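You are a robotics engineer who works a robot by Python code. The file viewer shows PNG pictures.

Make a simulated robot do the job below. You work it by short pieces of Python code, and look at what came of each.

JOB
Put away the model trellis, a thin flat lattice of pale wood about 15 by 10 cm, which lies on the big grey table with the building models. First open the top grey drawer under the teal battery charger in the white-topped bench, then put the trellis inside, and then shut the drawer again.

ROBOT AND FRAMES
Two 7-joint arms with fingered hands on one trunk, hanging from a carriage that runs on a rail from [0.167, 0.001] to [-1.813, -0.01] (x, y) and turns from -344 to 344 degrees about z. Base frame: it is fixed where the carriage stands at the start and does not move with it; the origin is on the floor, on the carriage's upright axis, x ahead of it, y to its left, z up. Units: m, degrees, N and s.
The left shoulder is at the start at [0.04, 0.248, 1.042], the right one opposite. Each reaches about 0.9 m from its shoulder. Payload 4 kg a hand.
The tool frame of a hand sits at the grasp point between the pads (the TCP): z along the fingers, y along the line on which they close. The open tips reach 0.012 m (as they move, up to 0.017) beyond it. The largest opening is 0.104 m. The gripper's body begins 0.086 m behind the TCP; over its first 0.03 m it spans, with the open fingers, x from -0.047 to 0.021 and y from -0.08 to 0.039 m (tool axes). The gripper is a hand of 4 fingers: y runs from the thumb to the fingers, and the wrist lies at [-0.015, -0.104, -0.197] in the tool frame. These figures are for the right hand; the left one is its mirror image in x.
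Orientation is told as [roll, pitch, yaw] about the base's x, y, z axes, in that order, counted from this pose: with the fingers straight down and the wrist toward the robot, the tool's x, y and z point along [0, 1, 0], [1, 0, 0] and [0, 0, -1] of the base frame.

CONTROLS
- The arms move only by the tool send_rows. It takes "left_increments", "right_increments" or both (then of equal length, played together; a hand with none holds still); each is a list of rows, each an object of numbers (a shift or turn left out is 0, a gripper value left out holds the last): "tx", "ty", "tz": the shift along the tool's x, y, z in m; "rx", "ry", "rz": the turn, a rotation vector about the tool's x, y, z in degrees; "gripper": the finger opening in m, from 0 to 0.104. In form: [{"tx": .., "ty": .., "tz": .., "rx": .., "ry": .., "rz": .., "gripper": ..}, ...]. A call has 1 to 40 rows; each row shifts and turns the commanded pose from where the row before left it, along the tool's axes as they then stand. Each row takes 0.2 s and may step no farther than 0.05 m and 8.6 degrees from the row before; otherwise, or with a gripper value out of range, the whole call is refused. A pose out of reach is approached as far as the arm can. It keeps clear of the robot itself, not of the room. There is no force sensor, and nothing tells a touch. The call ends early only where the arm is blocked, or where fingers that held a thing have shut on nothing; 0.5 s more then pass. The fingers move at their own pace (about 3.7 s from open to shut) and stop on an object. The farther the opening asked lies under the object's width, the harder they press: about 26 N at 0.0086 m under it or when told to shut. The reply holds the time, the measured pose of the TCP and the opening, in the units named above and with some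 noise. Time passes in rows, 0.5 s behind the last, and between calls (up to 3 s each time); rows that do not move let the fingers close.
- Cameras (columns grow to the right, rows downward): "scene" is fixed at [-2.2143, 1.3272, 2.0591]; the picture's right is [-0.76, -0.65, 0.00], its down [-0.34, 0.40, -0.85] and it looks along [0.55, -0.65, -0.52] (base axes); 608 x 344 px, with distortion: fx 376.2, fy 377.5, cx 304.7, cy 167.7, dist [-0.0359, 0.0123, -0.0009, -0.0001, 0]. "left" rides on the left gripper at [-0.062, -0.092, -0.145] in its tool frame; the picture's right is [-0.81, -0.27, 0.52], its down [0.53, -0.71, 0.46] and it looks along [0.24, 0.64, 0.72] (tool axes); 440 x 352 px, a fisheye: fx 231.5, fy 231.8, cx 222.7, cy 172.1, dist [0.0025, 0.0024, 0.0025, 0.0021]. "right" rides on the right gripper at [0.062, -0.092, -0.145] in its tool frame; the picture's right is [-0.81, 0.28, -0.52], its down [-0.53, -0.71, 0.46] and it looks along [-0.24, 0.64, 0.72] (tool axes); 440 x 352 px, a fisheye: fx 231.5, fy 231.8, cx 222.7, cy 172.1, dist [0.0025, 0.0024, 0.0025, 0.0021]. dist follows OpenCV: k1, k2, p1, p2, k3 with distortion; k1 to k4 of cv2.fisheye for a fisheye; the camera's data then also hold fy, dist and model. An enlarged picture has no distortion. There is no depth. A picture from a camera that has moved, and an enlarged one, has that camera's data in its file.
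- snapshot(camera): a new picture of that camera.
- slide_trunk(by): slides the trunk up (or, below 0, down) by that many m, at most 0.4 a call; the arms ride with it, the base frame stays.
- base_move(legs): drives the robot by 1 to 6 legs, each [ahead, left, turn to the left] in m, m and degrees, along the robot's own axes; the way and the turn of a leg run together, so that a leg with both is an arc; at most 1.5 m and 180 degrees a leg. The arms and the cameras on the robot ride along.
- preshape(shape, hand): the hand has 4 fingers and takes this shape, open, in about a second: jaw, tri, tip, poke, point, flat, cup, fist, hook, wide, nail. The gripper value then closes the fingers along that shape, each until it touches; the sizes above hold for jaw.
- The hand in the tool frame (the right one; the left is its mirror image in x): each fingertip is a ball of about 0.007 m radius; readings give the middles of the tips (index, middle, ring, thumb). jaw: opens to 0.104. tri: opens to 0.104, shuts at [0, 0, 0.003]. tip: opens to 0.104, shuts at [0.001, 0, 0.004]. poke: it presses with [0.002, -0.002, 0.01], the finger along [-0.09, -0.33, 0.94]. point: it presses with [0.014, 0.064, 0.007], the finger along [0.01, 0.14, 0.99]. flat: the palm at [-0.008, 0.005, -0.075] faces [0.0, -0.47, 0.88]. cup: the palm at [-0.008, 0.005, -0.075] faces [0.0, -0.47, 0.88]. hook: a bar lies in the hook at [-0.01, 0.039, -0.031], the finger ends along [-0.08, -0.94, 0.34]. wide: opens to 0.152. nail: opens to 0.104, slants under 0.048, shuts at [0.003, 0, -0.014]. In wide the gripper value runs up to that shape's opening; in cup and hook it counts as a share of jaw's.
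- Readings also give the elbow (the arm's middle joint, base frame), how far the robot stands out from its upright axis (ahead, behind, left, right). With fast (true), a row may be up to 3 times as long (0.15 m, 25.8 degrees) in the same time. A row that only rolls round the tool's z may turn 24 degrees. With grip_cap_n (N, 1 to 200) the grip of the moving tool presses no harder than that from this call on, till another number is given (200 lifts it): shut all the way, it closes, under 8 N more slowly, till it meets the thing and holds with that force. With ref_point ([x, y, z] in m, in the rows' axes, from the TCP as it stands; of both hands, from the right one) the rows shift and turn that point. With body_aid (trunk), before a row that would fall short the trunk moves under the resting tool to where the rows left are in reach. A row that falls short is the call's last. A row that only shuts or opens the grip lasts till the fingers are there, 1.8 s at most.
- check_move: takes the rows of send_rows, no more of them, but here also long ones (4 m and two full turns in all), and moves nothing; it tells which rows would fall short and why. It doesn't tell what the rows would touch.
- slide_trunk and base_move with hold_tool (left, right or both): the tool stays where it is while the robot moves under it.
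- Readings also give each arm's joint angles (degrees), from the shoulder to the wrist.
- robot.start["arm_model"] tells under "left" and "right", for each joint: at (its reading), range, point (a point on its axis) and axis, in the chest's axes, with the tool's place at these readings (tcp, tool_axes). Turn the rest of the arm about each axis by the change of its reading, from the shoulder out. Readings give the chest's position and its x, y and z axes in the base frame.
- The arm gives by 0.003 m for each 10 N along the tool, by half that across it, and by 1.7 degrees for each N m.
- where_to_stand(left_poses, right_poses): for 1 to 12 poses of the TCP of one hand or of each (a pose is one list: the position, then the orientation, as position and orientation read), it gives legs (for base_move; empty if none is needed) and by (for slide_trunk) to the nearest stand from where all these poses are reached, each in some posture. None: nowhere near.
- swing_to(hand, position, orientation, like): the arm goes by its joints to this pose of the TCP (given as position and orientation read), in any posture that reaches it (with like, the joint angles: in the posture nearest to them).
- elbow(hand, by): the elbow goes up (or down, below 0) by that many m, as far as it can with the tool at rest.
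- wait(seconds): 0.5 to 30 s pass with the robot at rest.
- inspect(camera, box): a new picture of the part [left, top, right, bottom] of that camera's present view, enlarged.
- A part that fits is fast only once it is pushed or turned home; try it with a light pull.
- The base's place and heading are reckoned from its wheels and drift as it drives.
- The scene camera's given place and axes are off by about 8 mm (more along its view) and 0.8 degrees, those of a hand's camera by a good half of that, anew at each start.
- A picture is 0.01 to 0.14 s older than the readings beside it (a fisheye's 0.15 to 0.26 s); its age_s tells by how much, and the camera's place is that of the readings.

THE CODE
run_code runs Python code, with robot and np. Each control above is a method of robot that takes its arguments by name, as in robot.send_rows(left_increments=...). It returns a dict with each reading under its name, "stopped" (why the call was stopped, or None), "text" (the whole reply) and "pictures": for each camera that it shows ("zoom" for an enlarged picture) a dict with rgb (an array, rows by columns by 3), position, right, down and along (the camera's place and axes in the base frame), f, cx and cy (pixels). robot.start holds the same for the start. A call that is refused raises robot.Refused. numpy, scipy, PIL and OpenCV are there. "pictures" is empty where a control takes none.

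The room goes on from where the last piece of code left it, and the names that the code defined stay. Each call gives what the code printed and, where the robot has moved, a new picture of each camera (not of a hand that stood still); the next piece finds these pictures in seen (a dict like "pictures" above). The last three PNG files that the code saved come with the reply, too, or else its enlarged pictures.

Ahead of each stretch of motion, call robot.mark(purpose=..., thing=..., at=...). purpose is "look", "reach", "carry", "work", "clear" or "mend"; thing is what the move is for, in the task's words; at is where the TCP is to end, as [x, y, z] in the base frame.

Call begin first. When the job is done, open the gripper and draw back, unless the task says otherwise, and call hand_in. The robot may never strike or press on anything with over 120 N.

Request:
begin()

```text
The code runs in /workdir/runs/start0.
time_s: 0.0
left_position: [0.5388, 0.3399, 1.002]
left_orientation: [0.1, 0.0, 0.0]
left_grip_width: 0.1036
left_shape: jaw
left_fingertips: [[-0.0065, 0.0575, 0.003], [0.0107, 0.0589, 0.0037], [0.0278, 0.0599, 0.0003], [-0.0001, -0.0596, 0.0024]]
left_joint angles: [69.1, 64.3, -39.3, 110.3, 68.3, -93.5, 34.9]
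left_elbow: [0.1962, 0.5317, 1.0095]
right_position: [0.597, -0.08, 0.9493]
right_orientation: [0.1, 0.0, 0.0]
right_grip_width: 0.1036
right_shape: jaw
right_fingertips: [[0.0065, 0.0582, 0.0027], [-0.0107, 0.059, 0.005], [-0.028, 0.06, -0.0001], [0.0009, -0.0594, 0.0028]]
right_joint angles: [97.0, 32.9, -82.7, 98.0, -116.1, 84.3, -115.1]
right_elbow: [0.3267, -0.3999, 1.0824]
trunk travel left (down, up): [-0.164, 0.599]
robot x, y, heading: [0.0002, 0.0002, 0.0]
stands out: [0.674, 0.094, 0.613, 0.469]
chest position: [-0.0008, 0.0013, 1.0419]
chest axes: [[1.0, 0.0, 0.0], [0.0, 1.0, 0.0], [0.0, 0.0, 1.0]]
at 0 s; pictures: scene, right, left
```

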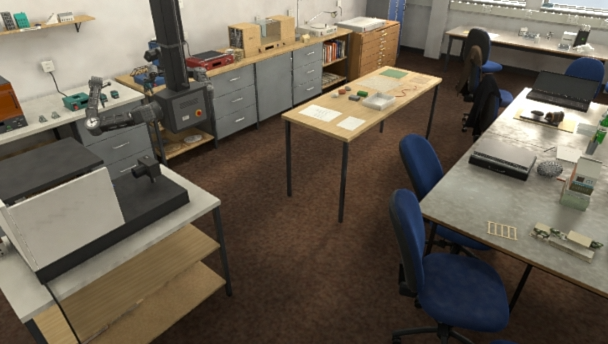

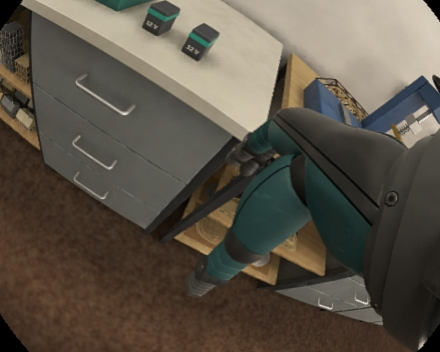

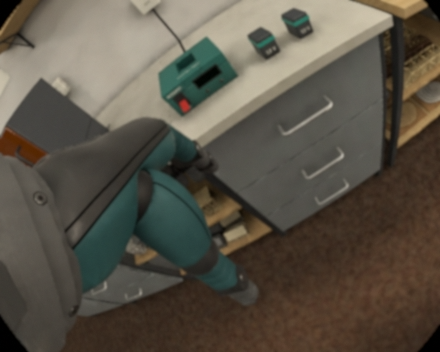

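```python
import json, cv2
from PIL import Image
S=robot.start
print(S.keys())
print(S['arm_model'])
for k,p in S['pictures'].items():
    print(k,{a:b for a,b in p.items() if a!='rgb'})
z1=robot.inspect(camera='scene',box=[460,200,560,257])['pictures']['zoom']
z2=robot.inspect(camera='scene',box=[30,60,230,190])['pictures']['zoom']
z3=robot.inspect(camera='scene',box=[380,130,608,344])['pictures']['zoom']
print({a:b for a,b in z1.items() if a!='rgb'},z1['rgb'].shape)
```

```text
dict_keys(['stopped', 'text', 'time_s', 'left_position', 'left_orientation', 'left_grip_width', 'left_shape', 'left_fingertips', 'left_joint angles', 'left_elbow', 'right_position', 'right_orientation', 'right_grip_width', 'right_shape', 'right_fingertips', 'right_joint angles', 'right_elbow', 'trunk travel left (down, up)', 'robot x, y, heading', 'stands out', 'chest position', 'chest axes', 'pictures', 'arm_model'])
{'left': {'at': [69.1, 64.3, -39.27, 110.34, 68.26, -93.49, 34.89], 'range': [[-66.0, 170.0], [-23.0, 147.0], [-147.0, 147.0], [2.0, 144.0], [-164.0, 164.0], [-115.0, 115.0], [-172.0, 172.0]], 'point': [[0.04, 0.1765, 0.0], [0.04, 0.2483, 0.0], [0.0794, 0.336, -0.015], [0.1963, 0.5322, -0.0342], [0.2862, 0.4911, 0.0278], [0.4338, 0.3547, 0.1571], [0.4669, 0.3547, 0.1132]], 'axis': [[0.0, -1.0, 0.0], [0.3567, 0.0, 0.9342], [-0.4052, -0.9011, 0.1547], [0.4259, -0.3358, -0.8402], [-0.6177, 0.5706, -0.5412], [-0.4563, -0.8205, -0.3442], [-0.6017, -0.0005, 0.7988]], 'slides': [False, False, False, False, False, False, False], 'tcp': [0.5382, 0.3398, -0.0401], 'tool_axes': [[-0.0007, 1.0, 0.0001], [1.0, 0.0007, -0.0002], [-0.0002, 0.0001, -1.0]]}, 'right': {'at': [96.98, 32.88, -82.74, 98.05, -116.14, 84.27, -115.12], 'range': [[-66.0, 170.0], [-23.0, 147.0], [-147.0, 147.0], [2.0, 144.0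], [-164.0, 164.0], [-115.0, 115.0], [-172.0, 172.0]], 'point': [[0.04, -0.1765, 0.0], [0.04, -0.2483, 0.0], [0.1211, -0.3011, 0.01], [0.3264, -0.3988, 0.039], [0.3988, -0.3104, 0.0626], [0.4937, -0.0951, 0.1043], [0.5268, -0.0951, 0.0604]], 'axis': [[0.0, -1.0, 0.0], [0.1215, 0.0, -0.9926], [0.8336, -0.5429, 0.1021], [-0.1886, -0.1061, 0.9763], [0.3974, 0.9009, 0.1747], [-0.7231, 0.4246, -0.5448], [0.6018, 0.0001, -0.7986]], 'slides': [False, False, False, False, False, False, False], 'tcp': [0.5982, -0.08, -0.0929], 'tool_axes': [[0.0, 1.0, 0.0002], [1.0, 0.0, 0.0], [0.0, 0.0002, -1.0]]}}
scene {'position': array([-2.2143,  1.3272,  2.0591]), 'right': array([-0.7623, -0.6472,  0.    ]), 'down': array([-0.3389,  0.3992, -0.8519]), 'along': array([ 0.5514, -0.6494, -0.5237]), 'f': 376.2, 'cx': 304.7, 'cy': 167.7, 'fy': 377.5, 'dist': array([-0.0359,  0.0123, -0.0009, -0.0001,  0.    ]), 'model': 'radial', 'age_s': 0.119}
right {'position': array([ 0.5072, -0.0172,  1.0945]), 'right': array([ 0.2767, -0.8098,  0.5173]), 'down': array([-0.7123, -0.5342, -0.4552]), 'along': array([ 0.645 , -0.2425, -0.7247]), 'f': 231.5, 'cx': 222.7, 'cy': 172.1, 'fy': 231.8, 'dist': array([0.0025, 0.0024, 0.0025, 0.0021]), 'model': 'fisheye', 'age_s': 0.18}
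left {'position': array([0.4465, 0.2778, 1.1462]), 'right': array([-0.2745, -0.8106, -0.5172]), 'down': array([-0.7137,  0.5322, -0.4554]), 'along': array([ 0.6445,  0.2442, -0.7246]), 'f': 231.5, 'cx': 222.7, 'cy': 172.1, 'fy': 231.8, 'dist': array([0.0025, 0.0024, 0.0025, 0.0021]), 'model': 'fisheye', 'age_s': 0.251}
{'position': array([-2.2143,  1.3272,  2.0591]), 'right': array([-0.7623, -0.6472,  0.    ]), 'down': array([-0.3389,  0.3992, -0.8519]), 'along': array([ 0.5514, -0.6494, -0.5237]), 'f': 2215.5, 'cx': -920.5, 'cy': -189.5, 'age_s': 0.119} (346, 608, 3)
at 0 s; pictures: 002_zoom.png, 003_zoom.png, 004_zoom.png
```

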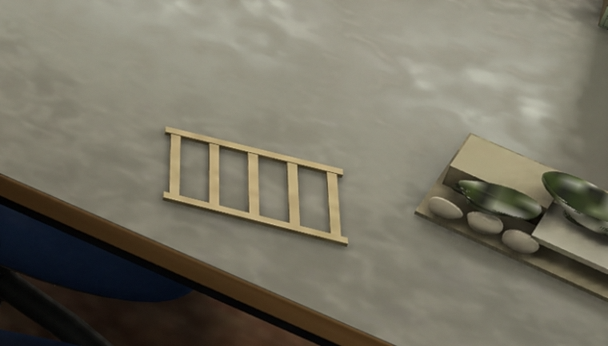

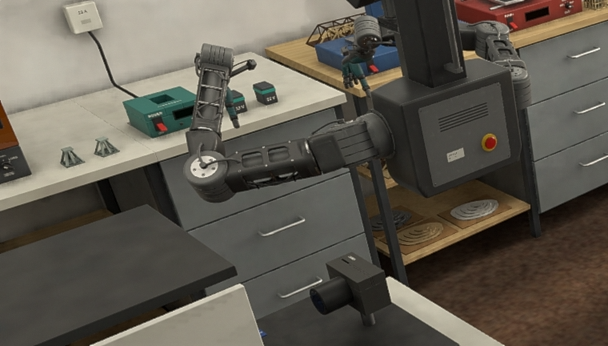

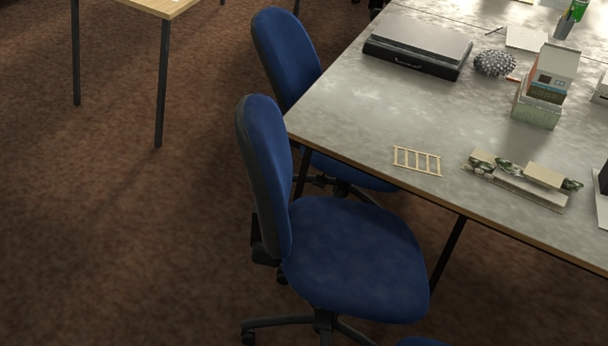

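```python
from scipy.spatial.transform import Rotation as Rot
def ray(p,u,v):
    f=p['f']; fy=p.get('fy',f)
    K=np.array([[f,0,p['cx']],[0,fy,p['cy']],[0,0,1.]])
    pt=np.array([[[u,v]]],float)
    m=p.get('model')
    if m=='fisheye': x,y=cv2.fisheye.undistortPoints(pt,K,np.array(p['dist'],float))[0,0]
    elif m=='radial': x,y=cv2.undistortPoints(pt,K,np.array(p['dist'],float))[0,0]
    else: x,y=(u-p['cx'])/f,(v-p['cy'])/fy
    d=np.array(p['right'])*x+np.array(p['down'])*y+np.array(p['along'])
    return np.array(p['position'],float),d/np.linalg.norm(d)
def proj(p,P):
    P=np.atleast_2d(np.array(P,float))-p['position']
    C=np.stack([P@p['right'],P@p['down'],P@p['along']],1)
    f=p['f']; fy=p.get('fy',f)
    K=np.array([[f,0,p['cx']],[0,fy,p['cy']],[0,0,1.]])
    m=p.get('model')
    if m=='fisheye': return cv2.fisheye.projectPoints(C[None],np.zeros(3),np.zeros(3),K,np.array(p['dist'],float))[0].reshape(-1,2)
    return cv2.projectPoints(C,np.zeros(3),np.zeros(3),K,np.array(p['dist'],float) if m=='radial' else None)[0].reshape(-1,2)
def tri(rays):
    A=np.zeros((3,3));b=np.zeros(3)
    for o,d in rays:
        M=np.eye(3)-np.outer(d,d);A+=M;b+=M@o
    X=np.linalg.solve(A,b)
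    return X,[float(np.linalg.norm(np.cross(X-o,d))) for o,d in rays]
def onz(p,u,v,z):
    o,d=ray(p,u,v);return o+d*(z-o[2])/d[2]
def save(p,name,s=2):
    im=Image.fromarray(np.asarray(p['rgb'] if isinstance(p,dict) else p).astype('uint8'))
    im.resize((im.width*s,im.height*s),Image.BICUBIC).save(name)
np.set_printoptions(precision=4,suppress=True)
zr=robot.inspect(camera='right',box=[55,55,155,135])['pictures']['zoom']
zl=robot.inspect(camera='left',box=[255,75,355,155])['pictures']['zoom']
zs=robot.inspect(camera='scene',box=[70,110,170,167])['pictures']['zoom']
for n,z in (('zr',zr),('zl',zl),('zs',zs)):
    save(z,n+'.png');print({a:b for a,b in z.items() if a!='rgb'},z['rgb'].shape)
```

```text
{'position': array([ 0.5072, -0.0172,  1.0945]), 'right': array([ 0.2767, -0.8098,  0.5173]), 'down': array([-0.7123, -0.5342, -0.4552]), 'along': array([ 0.645 , -0.2425, -0.7247]), 'f': 641.6, 'cx': 634.7, 'cy': 494.6, 'age_s': 0.18} (440, 440, 3)
{'position': array([0.4465, 0.2778, 1.1462]), 'right': array([-0.2745, -0.8106, -0.5172]), 'down': array([-0.7137,  0.5322, -0.4554]), 'along': array([ 0.6445,  0.2442, -0.7246]), 'f': 802.3, 'cx': -113.1, 'cy': 452.1, 'age_s': 0.251} (440, 440, 3)
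{'position': array([-2.2143,  1.3272,  2.0591]), 'right': array([-0.7623, -0.6472,  0.    ]), 'down': array([-0.3389,  0.3992, -0.8519]), 'along': array([ 0.5514, -0.6494, -0.5237]), 'f': 2233.7, 'cx': 1410.9, 'cy': 346.9, 'age_s': 0.119} (346, 608, 3)
at 0 s; pictures: zr.png, zl.png, zs.png
```

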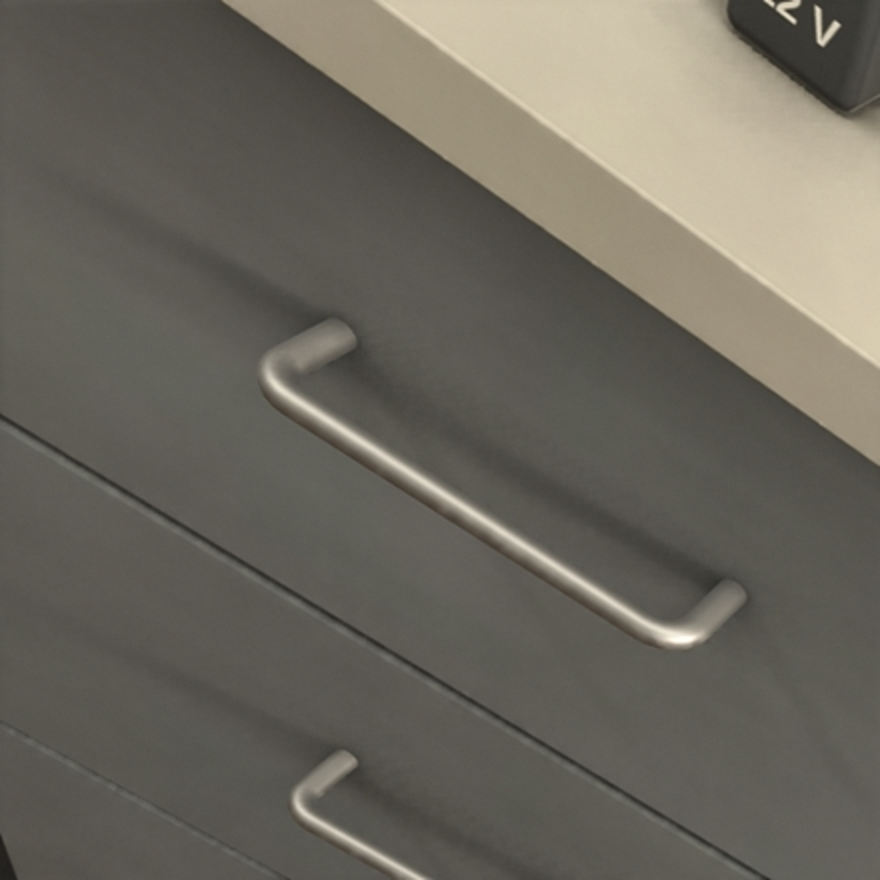

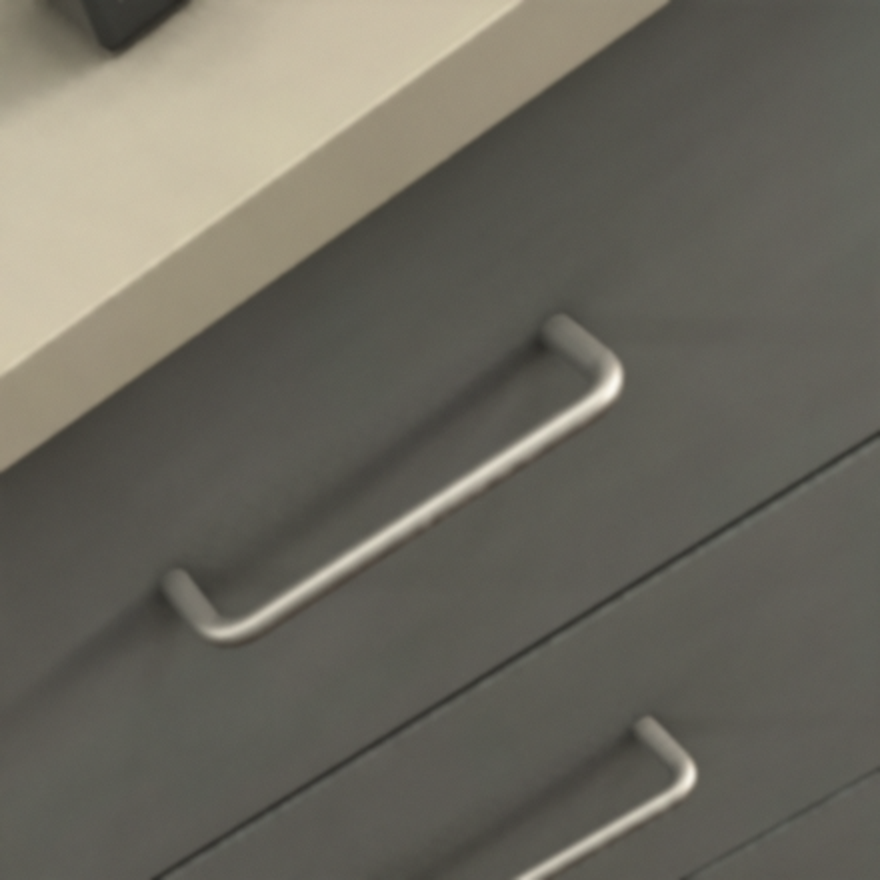

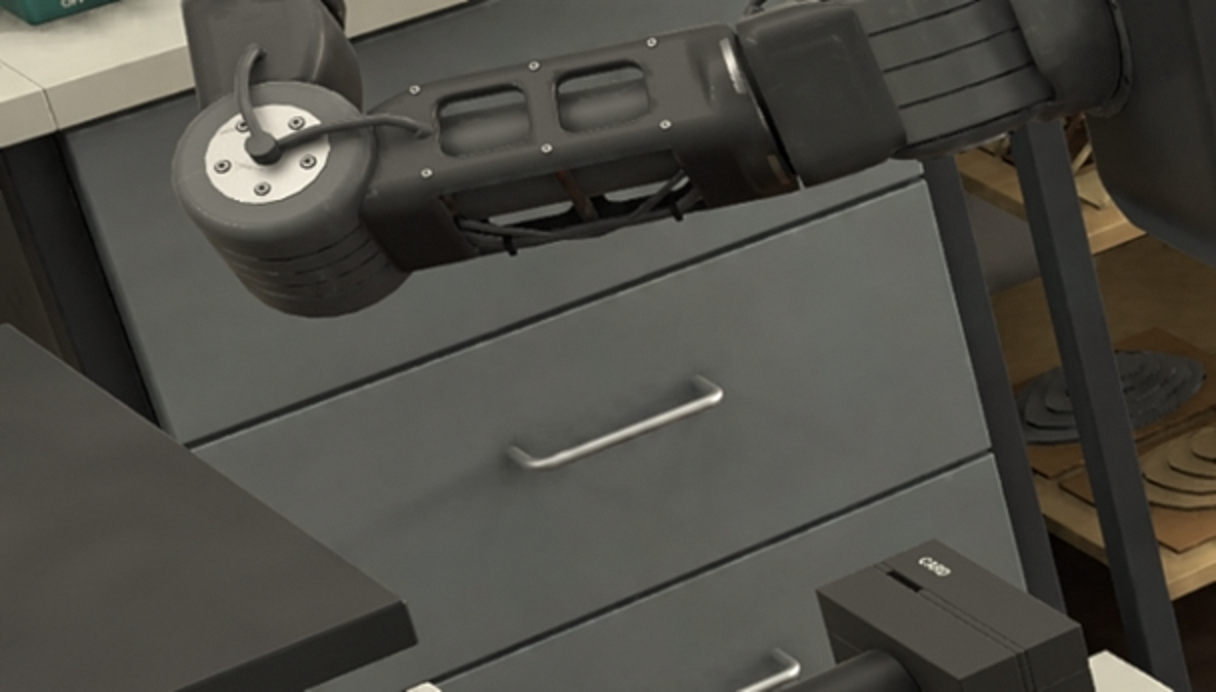

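```python
def r2(p,u,v,s=2): return ray(p,(u+.5)/s-.5,(v+.5)/s-.5)
print('top L foot',tri([r2(zr,342,333),r2(zl,174,582)]))
print('top R foot',tri([r2(zr,732,592),r2(zl,556,327)]))
print('top L bend',tri([r2(zr,276,376),r2(zl,226,632)]))
print('top R bend',tri([r2(zr,680,634),r2(zl,609,381)]))
print('2nd L foot',tri([r2(zr,347,760),r2(zs,514,454)]))
print('2nd R foot',tri([r2(zl,644,725),r2(zs,699,381)]))
save(S['pictures']['right'],'a.png',3);save(S['pictures']['left'],'b.png',3);save(S['pictures']['scene'],'c.png',3)
```

```text
top L foot (array([0.8455, 0.2421, 0.7282]), [0.0030255240767538914, 0.003025524076753619])
top R foot (array([0.8442, 0.1016, 0.73  ]), [0.003242207402663097, 0.00324220740266303])
top L bend (array([0.8128, 0.2385, 0.7296]), [0.0034105355584933034, 0.0034105355584931303])
top R bend (array([0.8146, 0.1033, 0.7289]), [0.004004723848093489, 0.004004723848093424])
2nd L foot (array([0.8438, 0.2435, 0.5267]), [0.019147290219401227, 0.01914729021940087])
2nd R foot (array([0.7985, 0.1305, 0.567 ]), [0.007748811710989755, 0.007748811710990013])
at 0 s; pictures: a.png, b.png, c.png
```

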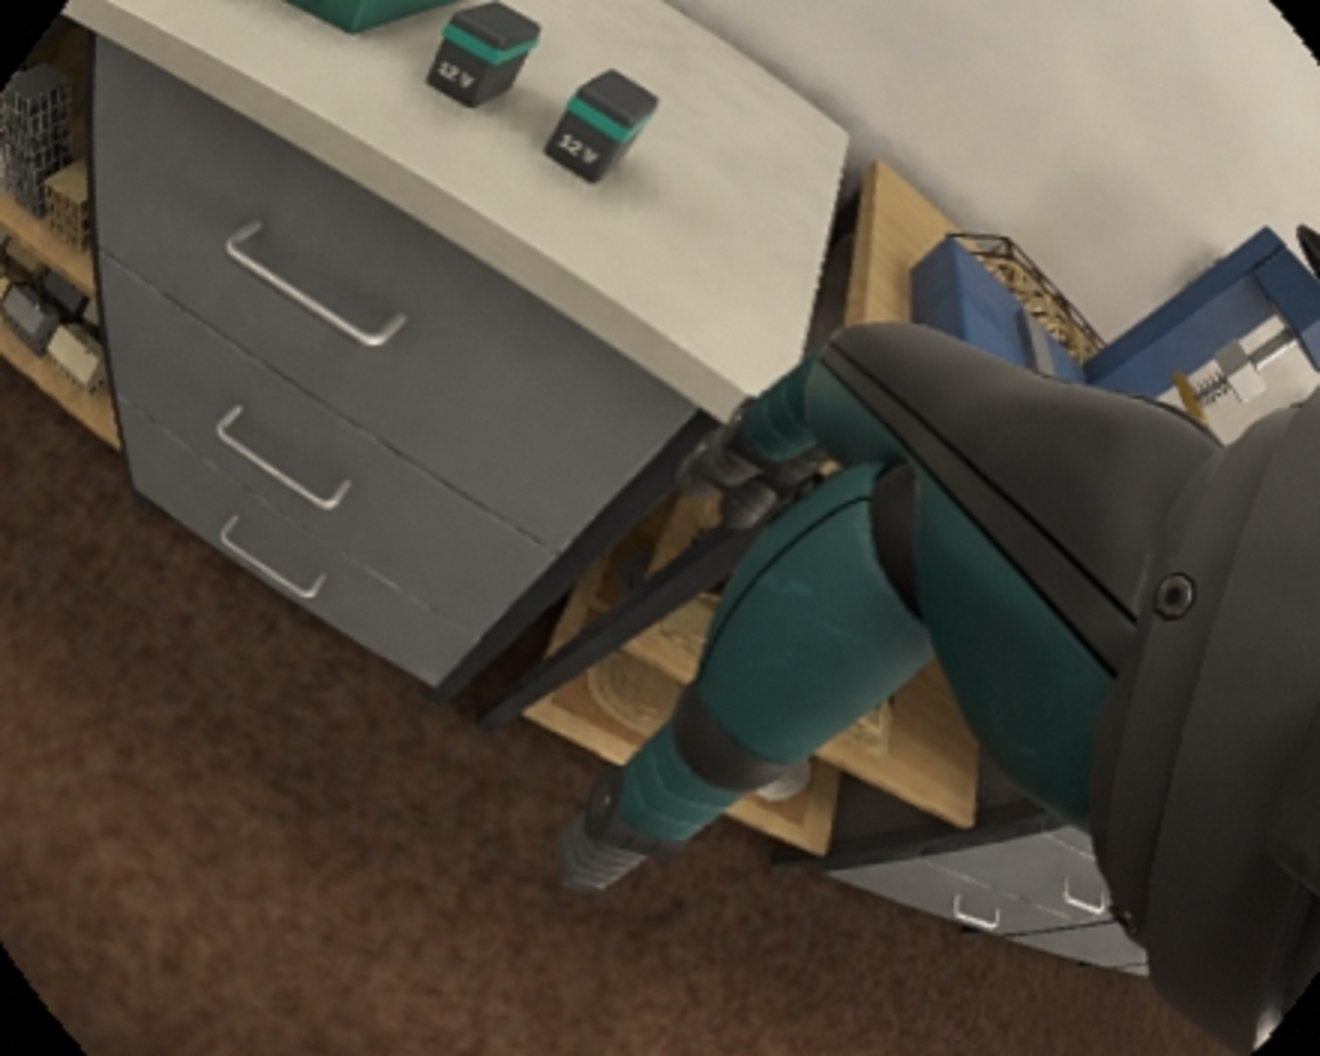

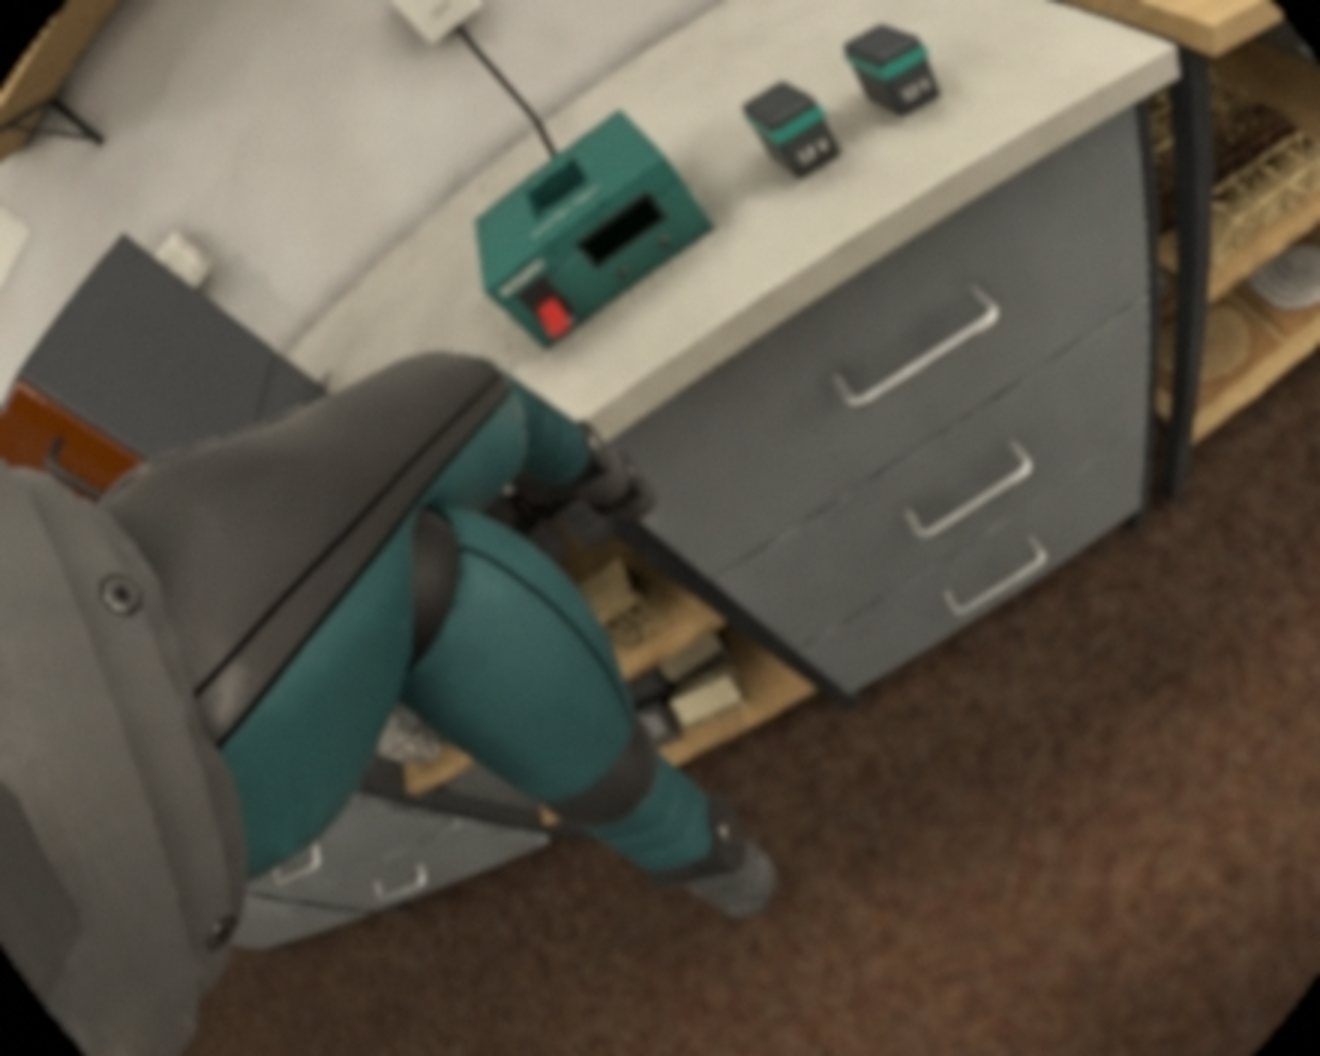

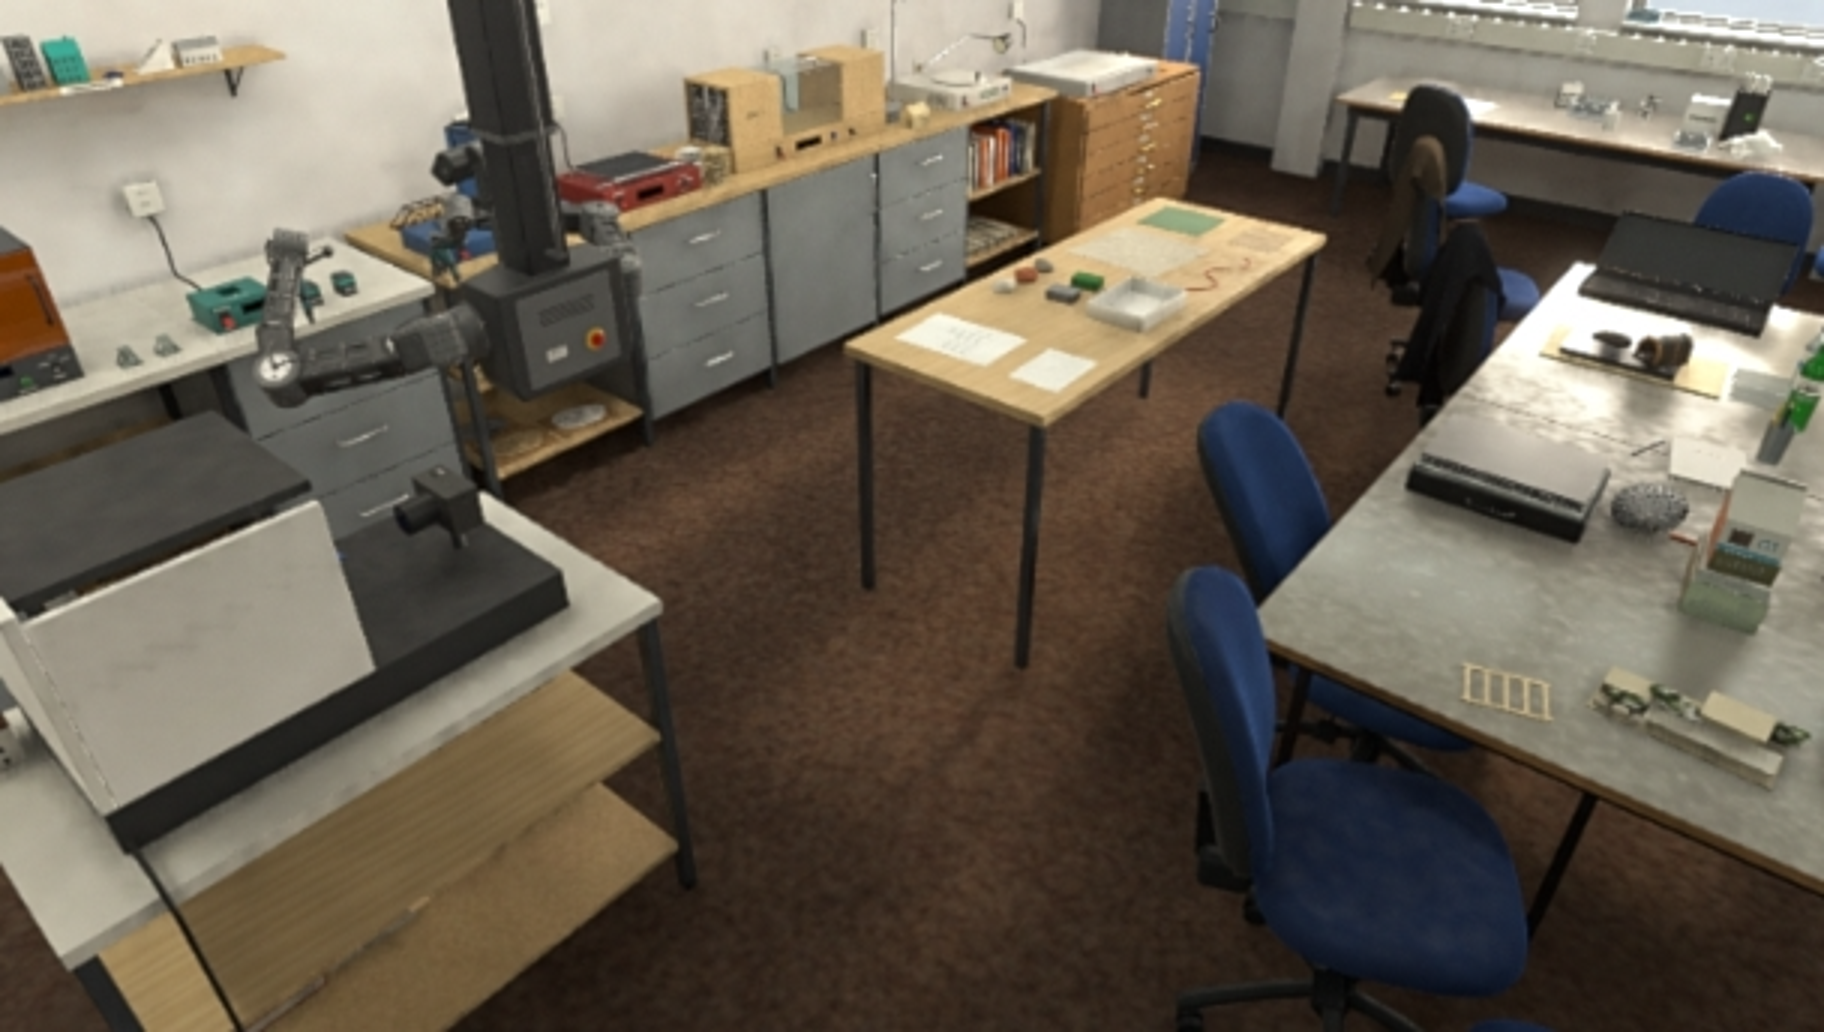

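```python
sc=S['pictures']['scene'];pr=S['pictures']['right'];pl=S['pictures']['left']
def r3(p,u,v): return r2(p,u,v,3)
def pz(r,z): o,d=r; return o+d*(z-o[2])/d[2]
def px(r,x): o,d=r; return o+d*(x-o[0])/d[0]
def py(r,y): o,d=r; return o+d*(y-o[1])/d[1]
def height(foot,top):
    F=pz(r3(sc,*foot),0); X,e=tri([(F,np.array([0,0,1.])),r3(sc,*top)]); return F,X,e
print('white table leg',height((688,886),(648,620)))
for z in (0.7,0.75,0.8,0.85,0.9): print(z,'white table corners',pz(r3(sc,662,603),z),pz(r3(sc,483,492),z),pz(r3(sc,66,958),z))
print('wood table leg',height((1022,666),(1037,425)),height((869,588),(863,362)))
for z in (0.85,0.9): print(z,'wood table corners',pz(r3(sc,846,345),z),pz(r3(sc,1043,416),z))
for z in (0.7,0.72,0.75,0.78): print(z,'grey',pz(r3(sc,1255,630),z),pz(r3(sc,1824,885),z),pz(r3(sc,1577,262),z),'trellis',[onz(z1,*q,z) for q in ((165,129),(343,171),(348,241),(163,194))])
print('bench drawer corners',px(r3(pr,556,551),.845),px(r3(pr,100,247),.845),px(r3(pr,697,411),.845),px(r3(pl,715,582),.845),px(r3(pl,1147,296),.845))
print('bench top corner',tri([r3(pr,748,392),r3(pl,1176,46)]), tri([r3(pr,472,106),r3(pl,836,156)]),tri([r3(pr,594,183),r3(pl,940,93)]))
for z in (0.9,1.0,1.05,1.1): print('chair top',z,pz(r3(sc,1205,570),z),pz(r3(sc,1238,403),z))
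print('chair hub',pz(r3(sc,1335,995),0.12),pz(r3(sc,1400,860),0.48))
for z in (1.0,1.1,1.2,1.3): print('rig',z,pz(r3(sc,440,468),z),pz(r3(sc,318,502),z),pz(r3(sc,308,485),z),pz(r3(sc,212,410),z))
```

```text
white table leg (array([-0.7179,  0.3571,  0.    ]), array([-0.7192,  0.355 ,  0.7502]), [0.0024318666851171817, 0.002431866685117273])
0.7 white table corners [-0.64    0.2618  0.7   ] [0.0258 0.2587 0.7   ] [-0.6604  1.345   0.7   ]
0.75 white table corners [-0.6979  0.301   0.75  ] [-0.0566  0.298   0.75  ] [-0.7176  1.3444  0.75  ]
0.8 white table corners [-0.7558  0.3402  0.8   ] [-0.139   0.3373  0.8   ] [-0.7748  1.3437  0.8   ]
0.85 white table corners [-0.8137  0.3794  0.85  ] [-0.2214  0.3766  0.85  ] [-0.8319  1.343   0.85  ]
0.9 white table corners [-0.8717  0.4186  0.9   ] [-0.3038  0.4159  0.9   ] [-0.8891  1.3424  0.9   ]
wood table leg (array([-0.8412, -0.7573,  0.    ]), array([-0.8407, -0.757 ,  0.7646]), [0.0005428536910424511, 0.0005428536910425301]) (array([-0.2584, -0.7548,  0.    ]), array([-0.2583, -0.7547,  0.7633]), [8.65484287660024e-05, 8.654842876612938e-05])
0.85 wood table corners [-0.2816 -0.6657  0.85  ] [-0.9155 -0.6655  0.85  ]
0.9 wood table corners [-0.3615 -0.5833  0.9   ] [-0.9692 -0.5831  0.9   ]
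0.7 grey [-1.5926 -0.4308  0.7   ] [-2.535  -0.4102  0.7   ] [-1.5259 -3.1538  0.7   ] trellis [array([-1.9426, -0.585 ,  0.7   ]), array([-2.0881, -0.6295,  0.7   ]), array([-2.1175, -0.5311,  0.7   ]), array([-1.9714, -0.4888,  0.7   ])]
0.72 grey [-1.6018 -0.4049  0.72  ] [-2.5303 -0.3847  0.72  ] [-1.5361 -3.0878  0.72  ] trellis [array([-1.9466, -0.5568,  0.72  ]), array([-2.0899, -0.6007,  0.72  ]), array([-2.1189, -0.5037,  0.72  ]), array([-1.975 , -0.4621,  0.72  ])]
0.75 grey [-1.6155 -0.3661  0.75  ] [-2.5232 -0.3463  0.75  ] [-1.5513 -2.9889  0.75  ] trellis [array([-1.9526, -0.5146,  0.75  ]), array([-2.0927, -0.5575,  0.75  ]), array([-2.1211, -0.4627,  0.75  ]), array([-1.9804, -0.422 ,  0.75  ])]
0.78 grey [-1.6292 -0.3273  0.78  ] [-2.5162 -0.308   0.78  ] [-1.5665 -2.89    0.78  ] trellis [array([-1.9586, -0.4724,  0.78  ]), array([-2.0955, -0.5143,  0.78  ]), array([-2.1232, -0.4217,  0.78  ]), array([-1.9857, -0.3819,  0.78  ])]
bench drawer corners [ 0.845  -0.0983  0.5967] [0.845  0.4422 0.5894] [ 0.845  -0.1023  0.8151] [0.845  0.4488 0.5754] [ 0.845  -0.1023  0.5779]
bench top corner (array([ 0.7858, -0.0998,  0.8892]), [0.0036845866876108802, 0.0036845866876108638]) (array([0.9218, 0.1405, 0.8612]), [0.002596748007586011, 0.002596748007585891]) (array([0.9149, 0.0379, 0.8654]), [0.002287246617909259, 0.00228724661790941])
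chair top 0.9 [-1.5366 -0.2752  0.9   ] [-1.2742 -0.9285  0.9   ]
chair top 1.0 [-1.5951 -0.1369  1.    ] [-1.3553 -0.7339  1.    ]
chair top 1.05 [-1.6243 -0.0678  1.05  ] [-1.3958 -0.6366  1.05  ]
chair top 1.1 [-1.6535  0.0013  1.1   ] [-1.4364 -0.5393  1.1   ]
chair hub [-1.9642 -0.2237  0.12  ] [-1.9899 -0.27    0.48  ]
rig 1.0 [-0.3265  0.4994  1.    ] [-0.2699  0.7098  1.    ] [-0.1956  0.6938  1.    ] [0.2688 0.6841 1.    ]
rig 1.1 [-0.5048  0.5776  1.1   ] [-0.4535  0.7681  1.1   ] [-0.3862  0.7536  1.1   ] [0.0343 0.7448 1.1   ]
rig 1.2 [-0.683   0.6557  1.2   ] [-0.6371  0.8264  1.2   ] [-0.5768  0.8134  1.2   ] [-0.2001  0.8056  1.2   ]
rig 1.3 [-0.8613  0.7339  1.3   ] [-0.8207  0.8847  1.3   ] [-0.7674  0.8732  1.3   ] [-0.4346  0.8663  1.3   ]
at 0 s; pictures: none, as the robot has not moved
```

```python
z4=robot.inspect(camera='scene',box=[478,216,526,244])['pictures']['zoom'];save(z4,'a.png',2)
z5=robot.inspect(camera='scene',box=[130,60,230,140])['pictures']['zoom'];save(z5,'b.png',2)
z6=robot.inspect(camera='scene',box=[360,170,560,344])['pictures']['zoom'];save(z6,'c.png',2)
print(z4['f'],z5['rgb'].shape,z6['rgb'].shape)
```

```text
4554.4 (346, 608, 3) (346, 608, 3)
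at 0 s; pictures: a.png, b.png, c.png
```

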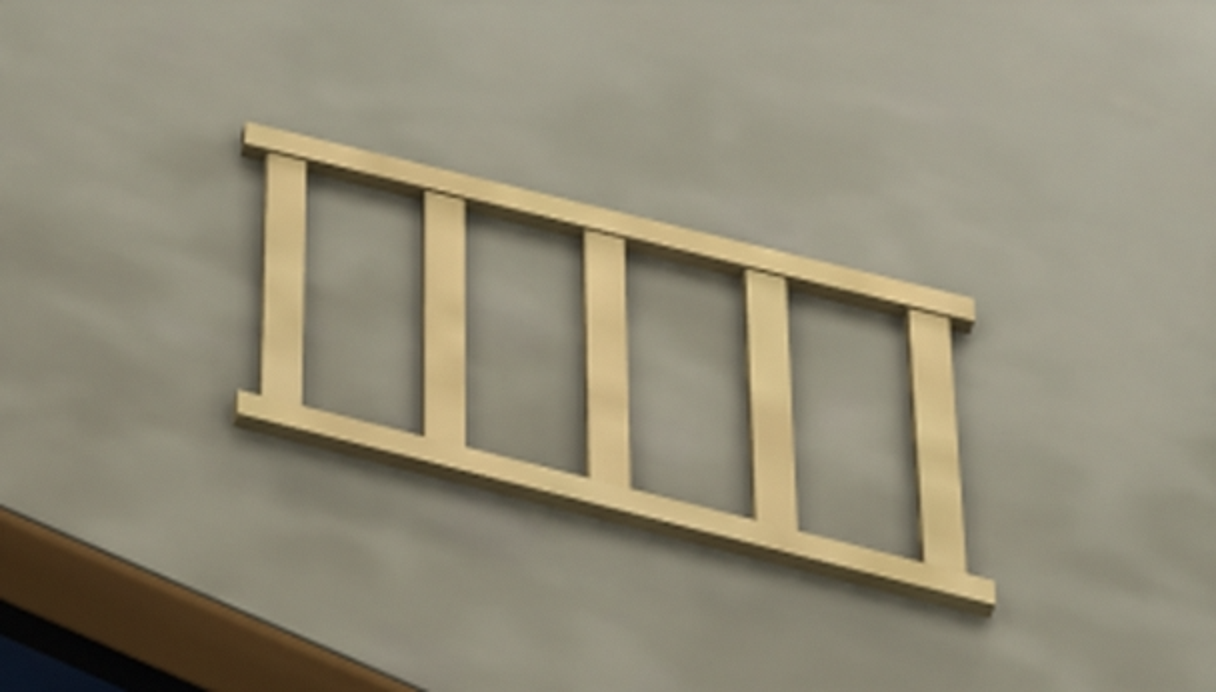

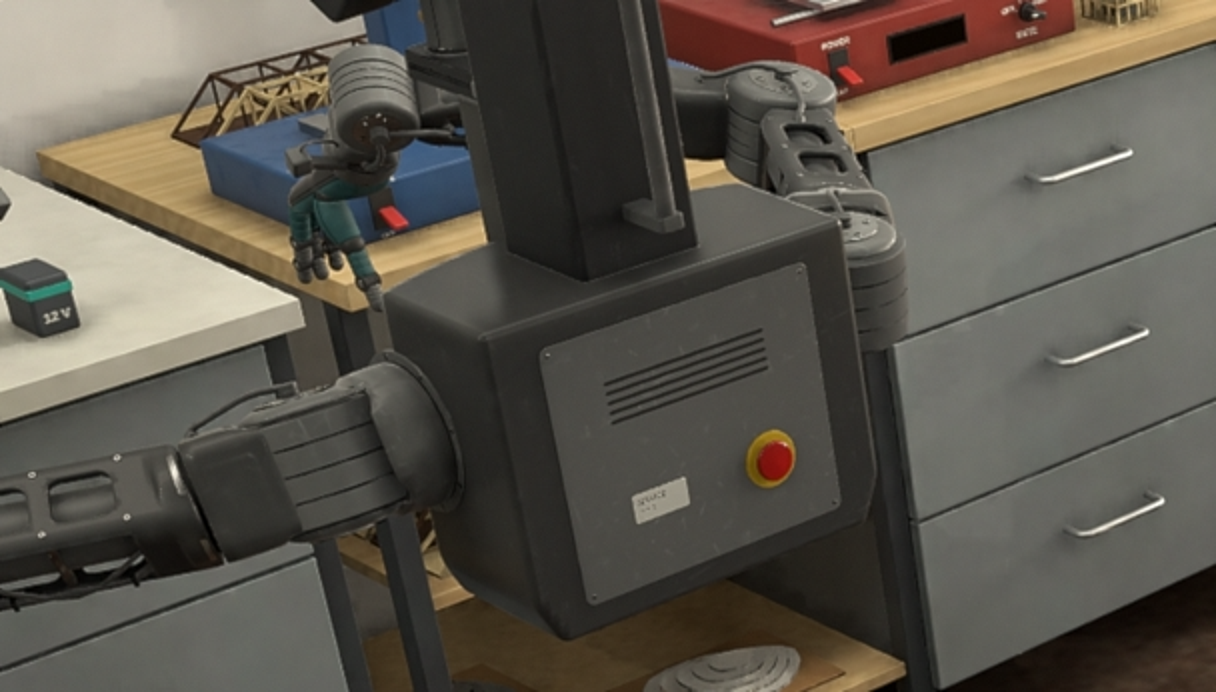

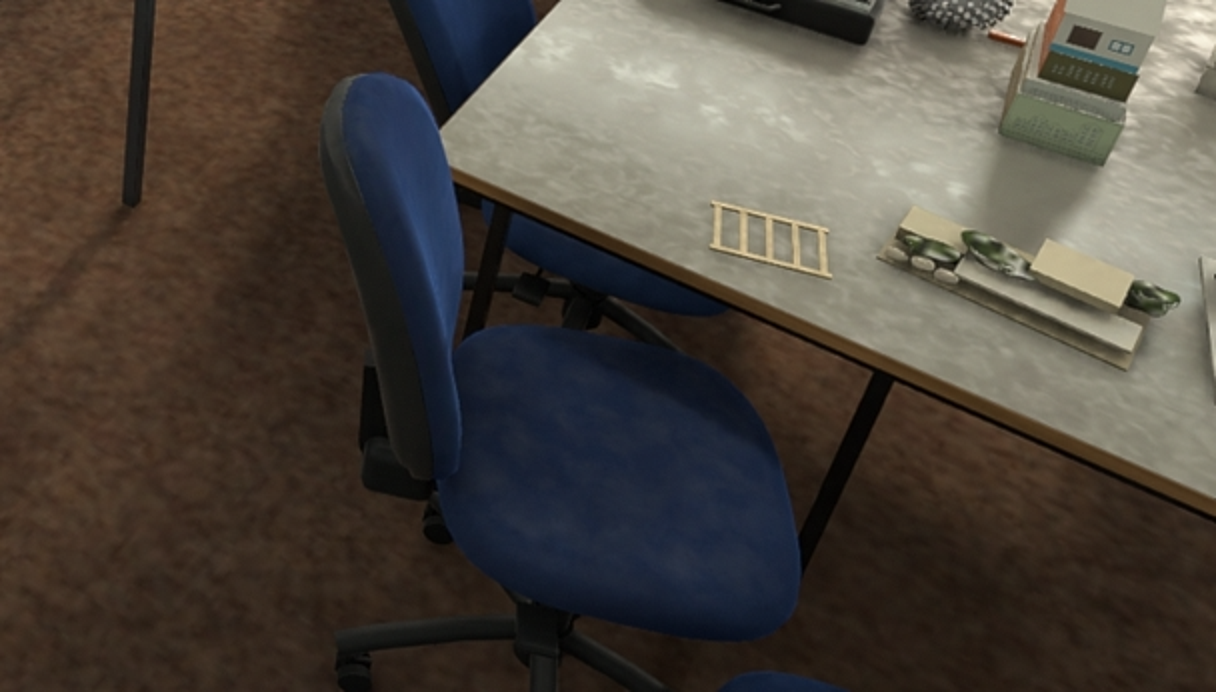

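```python
from scipy.spatial.transform import Slerp
from scipy.optimize import least_squares
R0=np.array([[0,1,0],[1,0,0],[0,0,-1.]]).T
def Rof(o): return Rot.from_euler('xyz',o,degrees=True).as_matrix()@R0
def oOf(R): return Rot.from_matrix(R@R0.T).as_euler('xyz',degrees=True)
def pose(r,h): return np.array(r[h+'_position'],float),Rof(r[h+'_orientation'])
def rows_of(p,R,poses,grips=None):
    out=[]
    for i,(q,Q) in enumerate(poses):
        t=R.T@(q-p);w=Rot.from_matrix(R.T@Q).as_rotvec(degrees=True)
        row=dict(zip(('tx','ty','tz','rx','ry','rz'),[float(a) for a in (*t,*w)]))
        g=grips[i] if isinstance(grips,(list,np.ndarray)) else grips
        if g is not None: row['gripper']=float(g)
        out.append(row);p,R=q,Q
    return out
def ease(n,a=0.25):
    t=(np.arange(n)+.5)/n;v=np.minimum(1,np.minimum(t,1-t)/a+0.15);s=np.cumsum(v);return s/s[-1]
def bez(pts,R,Q,n,a=0.25,rot_end=1.0,rot_start=0.0):
    pts=np.array(pts,float);T=np.linspace(0,1,400)
    def B(t):
        P=pts.copy()
        while len(P)>1:P=P[:-1]*(1-t)+P[1:]*t
        return P[0]
    C=np.array([B(t) for t in T]);L=np.r_[0,np.cumsum(np.linalg.norm(np.diff(C,axis=0),axis=1))]+T*1e-9;L/=L[-1]
    sl=Slerp([0,1],Rot.from_matrix([R,Q]))
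    return [(B(np.interp(s,L,T)),sl(np.clip((s-rot_start)/(rot_end-rot_start),0,1)).as_matrix()) for s in ease(n,a)]
def maxstep(rows): return max(np.linalg.norm([r['tx'],r['ty'],r['tz']]) for r in rows),max(np.linalg.norm([r['rx'],r['ry'],r['rz']]) for r in rows)
AM=S['arm_model']
def fk(h,q):
    m=AM[h];R=np.eye(3);t=np.zeros(3);pts=[]
    for i in range(7):
        a=np.array(m['axis'][i]);a=a/np.linalg.norm(a);p=np.array(m['point'][i]);pts.append(R@p+t)
        Ri=Rot.from_rotvec(a*np.radians(q[i]-m['at'][i])).as_matrix()
        t=t+R@(p-Ri@p);R=R@Ri
    return R@np.array(m['tcp'])+t,R@np.array(m['tool_axes']).T,np.array(pts)
def ik(h,p,R,q0,chest,head=0,w=2e-4):
    C=Rot.from_euler('z',head,degrees=True).as_matrix();pc=C.T@(np.array(p)-chest);Rc=C.T@R
    lo,hi=np.array(AM[h]['range']).T;q0=np.clip(np.array(q0,float),lo+1,hi-1)
    def f(q):
        a,b,_=fk(h,q);return np.r_[(a-pc)*10,Rot.from_matrix(Rc.T@b).as_rotvec()*3,(q-q0)*w]
    s=least_squares(f,q0,bounds=(lo,hi));a,b,pts=fk(h,s.x)
    return s.x,np.linalg.norm(s.fun[:6])/10,pts@C.T+chest
print('trunk bottom',px(r2(z5,566,638),-0.094),px(r2(z5,868,520),-0.094),px(r2(z5,484,338),-0.094))
print('bench back',pz(r3(pr,848,132),.86),'front edge',pz(r3(pr,400,180),.86),pz(r3(pl,900,208),.86))
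H=np.array([0.812,0.171,0.729]);Rg=Rof([0,-65,0])
p,R=pose(S,'left')
pre=H-0.06*Rg[:,2]+[0,-0.005,0]
P=bez([p,[0.60,0.22,0.85],pre-0.06*Rg[:,2],pre],R,Rg,12,rot_end=0.95)
rows=rows_of(p,R,P,0.04);print(maxstep(rows))
full=rows_of(p,R,P+[(H,Rg),(H-[0.32,0,0],Rg)])
print(robot.check_move(left_increments=full)['text'])
q=S['left_joint angles'];ch=np.array(S['chest position'])
for a,b in P+[(H-[d,0,0],Rg) for d in np.linspace(0,.32,9)]:
    q,e,pts=ik('left',a,b,q,ch);print(a,q.round(0),round(e,4),pts[3].round(2),pts[5].round(2))
```

```text
trunk bottom [-0.094   0.1722  0.9391] [-0.094  -0.1167  0.9391] [-0.094   0.1889  1.1898]
bench back [ 1.4812 -0.135   0.86  ] front edge [0.8145 0.1219 0.86  ] [0.8183 0.1449 0.86  ]
(np.float64(0.03883116742638406), np.float64(6.911224719874268))
every row is in reach
left fingertips at the last pose, as now bent (base frame): [[0.519, 0.164, 0.78], [0.52, 0.181, 0.781], [0.517, 0.198, 0.783], [0.469, 0.17, 0.675]]
[0.5426 0.3327 0.9928] [ 67.  65. -40. 112.  66. -91.  37.] 0.0 [0.19 0.53 1.  ] [0.43 0.35 1.19]
[0.5509 0.3179 0.9741] [ 64.  66. -40. 116.  61. -85.  40.] 0.0 [0.19 0.54 1.  ] [0.42 0.33 1.16]
[0.5649 0.296  0.9462] [ 59.  66. -42. 120.  52. -77.  46.] 0.0 [0.18 0.54 0.98] [0.42 0.31 1.11]
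[0.5811 0.2742 0.9183] [ 53.  64. -45. 123.  39. -70.  52.] 0.0 [0.18 0.53 0.96] [0.41 0.29 1.07]
[0.5992 0.2532 0.8912] [ 48.  61. -47. 123.  24. -65.  59.] 0.0 [0.18 0.52 0.94] [0.42 0.27 1.02]
[0.6195 0.2332 0.8648] [ 44.  57. -50. 120.   9. -60.  65.] 0.0 [0.19 0.51 0.91] [0.42 0.25 0.97]
[0.6421 0.2143 0.8395] [ 40.  51. -51. 115.  -7. -55.  71.] 0.0 [0.2  0.49 0.88] [0.43 0.23 0.92]
[0.6672 0.1972 0.8153] [ 36.  45. -52. 108. -24. -50.  79.] 0.0 [0.2  0.46 0.85] [0.45 0.21 0.87]
[0.6949 0.1823 0.7926] [ 35.  38. -53.  98. -42. -45.  90.] 0.0 [0.21 0.43 0.83] [0.47 0.2  0.82]
[0.725 0.171 0.772] [ 36.  32. -56.  85. -60. -43. 106.] 0.0 [0.22 0.4  0.82] [0.5  0.19 0.77]
[0.7466 0.1667 0.7598] [ 39.  28. -58.  76. -70. -43. 116.] 0.0 [0.24 0.38 0.82] [0.52 0.18 0.75]
[0.7576 0.166  0.7544] [ 40.  26. -59.  72. -72. -43. 119.] 0.0 [0.25 0.37 0.82] [0.53 0.18 0.74]
[0.812 0.171 0.729] [ 49.  17. -64.  49. -82. -41. 136.] 0.0 [0.29 0.32 0.84] [0.59 0.19 0.72]
[0.772 0.171 0.729] [ 43.  24. -62.  63. -77. -43. 127.] 0.0 [0.26 0.36 0.83] [0.55 0.19 0.72]
[0.732 0.171 0.729] [ 38.  29. -62.  75. -73. -46. 121.] 0.0 [0.23 0.38 0.82] [0.51 0.19 0.72]
[0.692 0.171 0.729] [ 33.  33. -61.  84. -71. -50. 117.] 0.0 [0.21 0.4  0.81] [0.47 0.19 0.72]
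[0.652 0.171 0.729] [ 29.  37. -61.  93. -71. -53. 114.] 0.0 [0.19 0.42 0.81] [0.43 0.19 0.72]
[0.612 0.171 0.729] [ 25.  41. -62. 100. -71. -57. 112.] 0.0 [0.16 0.44 0.81] [0.39 0.19 0.72]
[0.572 0.171 0.729] [ 21.  44. -63. 107. -72. -60. 111.] 0.0 [0.14 0.46 0.81] [0.35 0.19 0.72]
[0.532 0.171 0.729] [ 17.  47. -64. 113. -74. -64. 110.] 0.0 [0.12 0.47 0.82] [0.31 0.19 0.72]
[0.492 0.171 0.729] [ 13.  50. -65. 118. -76. -68. 109.] 0.0 [0.1  0.48 0.82] [0.27 0.19 0.72]
at 0 s; pictures: scene
```

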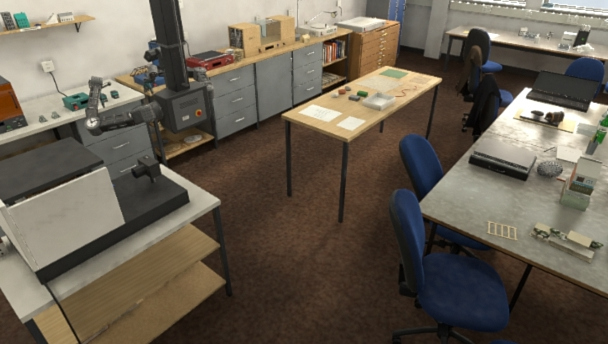

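```python
robot.mark(purpose='reach',thing='handle of the top grey drawer',at=[float(a) for a in H])
r=robot.send_rows(left_increments=rows);print(r['text'])
def zoom_at(cam,P,half,name=None,s=2):
    pic=robot.snapshot(camera=cam)['pictures'][cam]
    u,v=proj(pic,P)[0];h,w=pic['rgb'].shape[:2]
    box=[int(max(0,u-half)),int(max(0,v-half*(0.57 if cam=='scene' else 1))),int(min(w,u+half)),int(min(h,v+half*(0.57 if cam=='scene' else 1)))]
    z=robot.inspect(camera=cam,box=box)['pictures']['zoom']
    if name: save(z,name,s)
    return z
def overlay(z,pts,name,s=2):
    im=cv2.resize(np.asarray(z['rgb']).astype('uint8'),None,fx=s,fy=s,interpolation=cv2.INTER_CUBIC)
    for u,v in proj(z,pts): cv2.circle(im,(int(round((u+.5)*s-.5)),int(round((v+.5)*s-.5))),3,(255,0,0),-1)
    Image.fromarray(im).save(name)
def tips(r,h):
    p,R=pose(r,h);return np.array(r[h+'_fingertips'])@R.T+p
HP=np.array([[0.8455,0.2421,0.7282],[0.8442,0.1016,0.73],[0.8128,0.2385,0.7296],[0.8146,0.1033,0.7289]])
a1=zoom_at('left',H,75);overlay(a1,np.r_[HP,tips(r,'left')],'a.png')
a2=zoom_at('right',H-[0.03,0,0],55);overlay(a2,np.r_[HP,tips(r,'left')],'b.png')
```

```text
time_s: 2.9
left_position: [0.7567, 0.1655, 0.7549]
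left_orientation: [0.1, -65.0, -0.3]
left_grip_width: 0.0404
left_shape: jaw
left_fingertips: [[-0.0059, 0.0274, 0.0041], [0.0119, 0.0265, 0.005], [0.0271, 0.0282, -0.0007], [-0.0006, -0.0278, 0.0035]]
left_joint angles: [37.7, 25.3, -54.5, 72.8, -74.2, -40.4, 117.3]
left_elbow: [0.2394, 0.3634, 0.8121]
right_position: [0.5972, -0.0801, 0.9493]
right_orientation: [0.1, 0.0, 0.0]
right_grip_width: 0.1036
right_shape: jaw
right_fingertips: [[0.0065, 0.0582, 0.0027], [-0.0107, 0.059, 0.005], [-0.028, 0.06, -0.0001], [0.0009, -0.0594, 0.0028]]
right_joint angles: [96.9, 32.9, -82.8, 98.1, -116.2, 84.3, -115.1]
right_elbow: [0.3276, -0.3985, 1.0817]
left joints allow a turn about the tool's z of: [120.0, -170.0]
trunk travel left (down, up): [-0.164, 0.599]
robot x, y, heading: [0.0002, 0.0002, 0.0]
stands out: [0.782, 0.094, 0.448, 0.469]
chest position: [-0.0007, 0.0012, 1.0423]
chest axes: [[1.0, 0.0, 0.0001], [0.0, 1.0, -0.0001], [-0.0001, 0.0001, 1.0]]
at 3 s; pictures: scene, left, a.png, b.png
```

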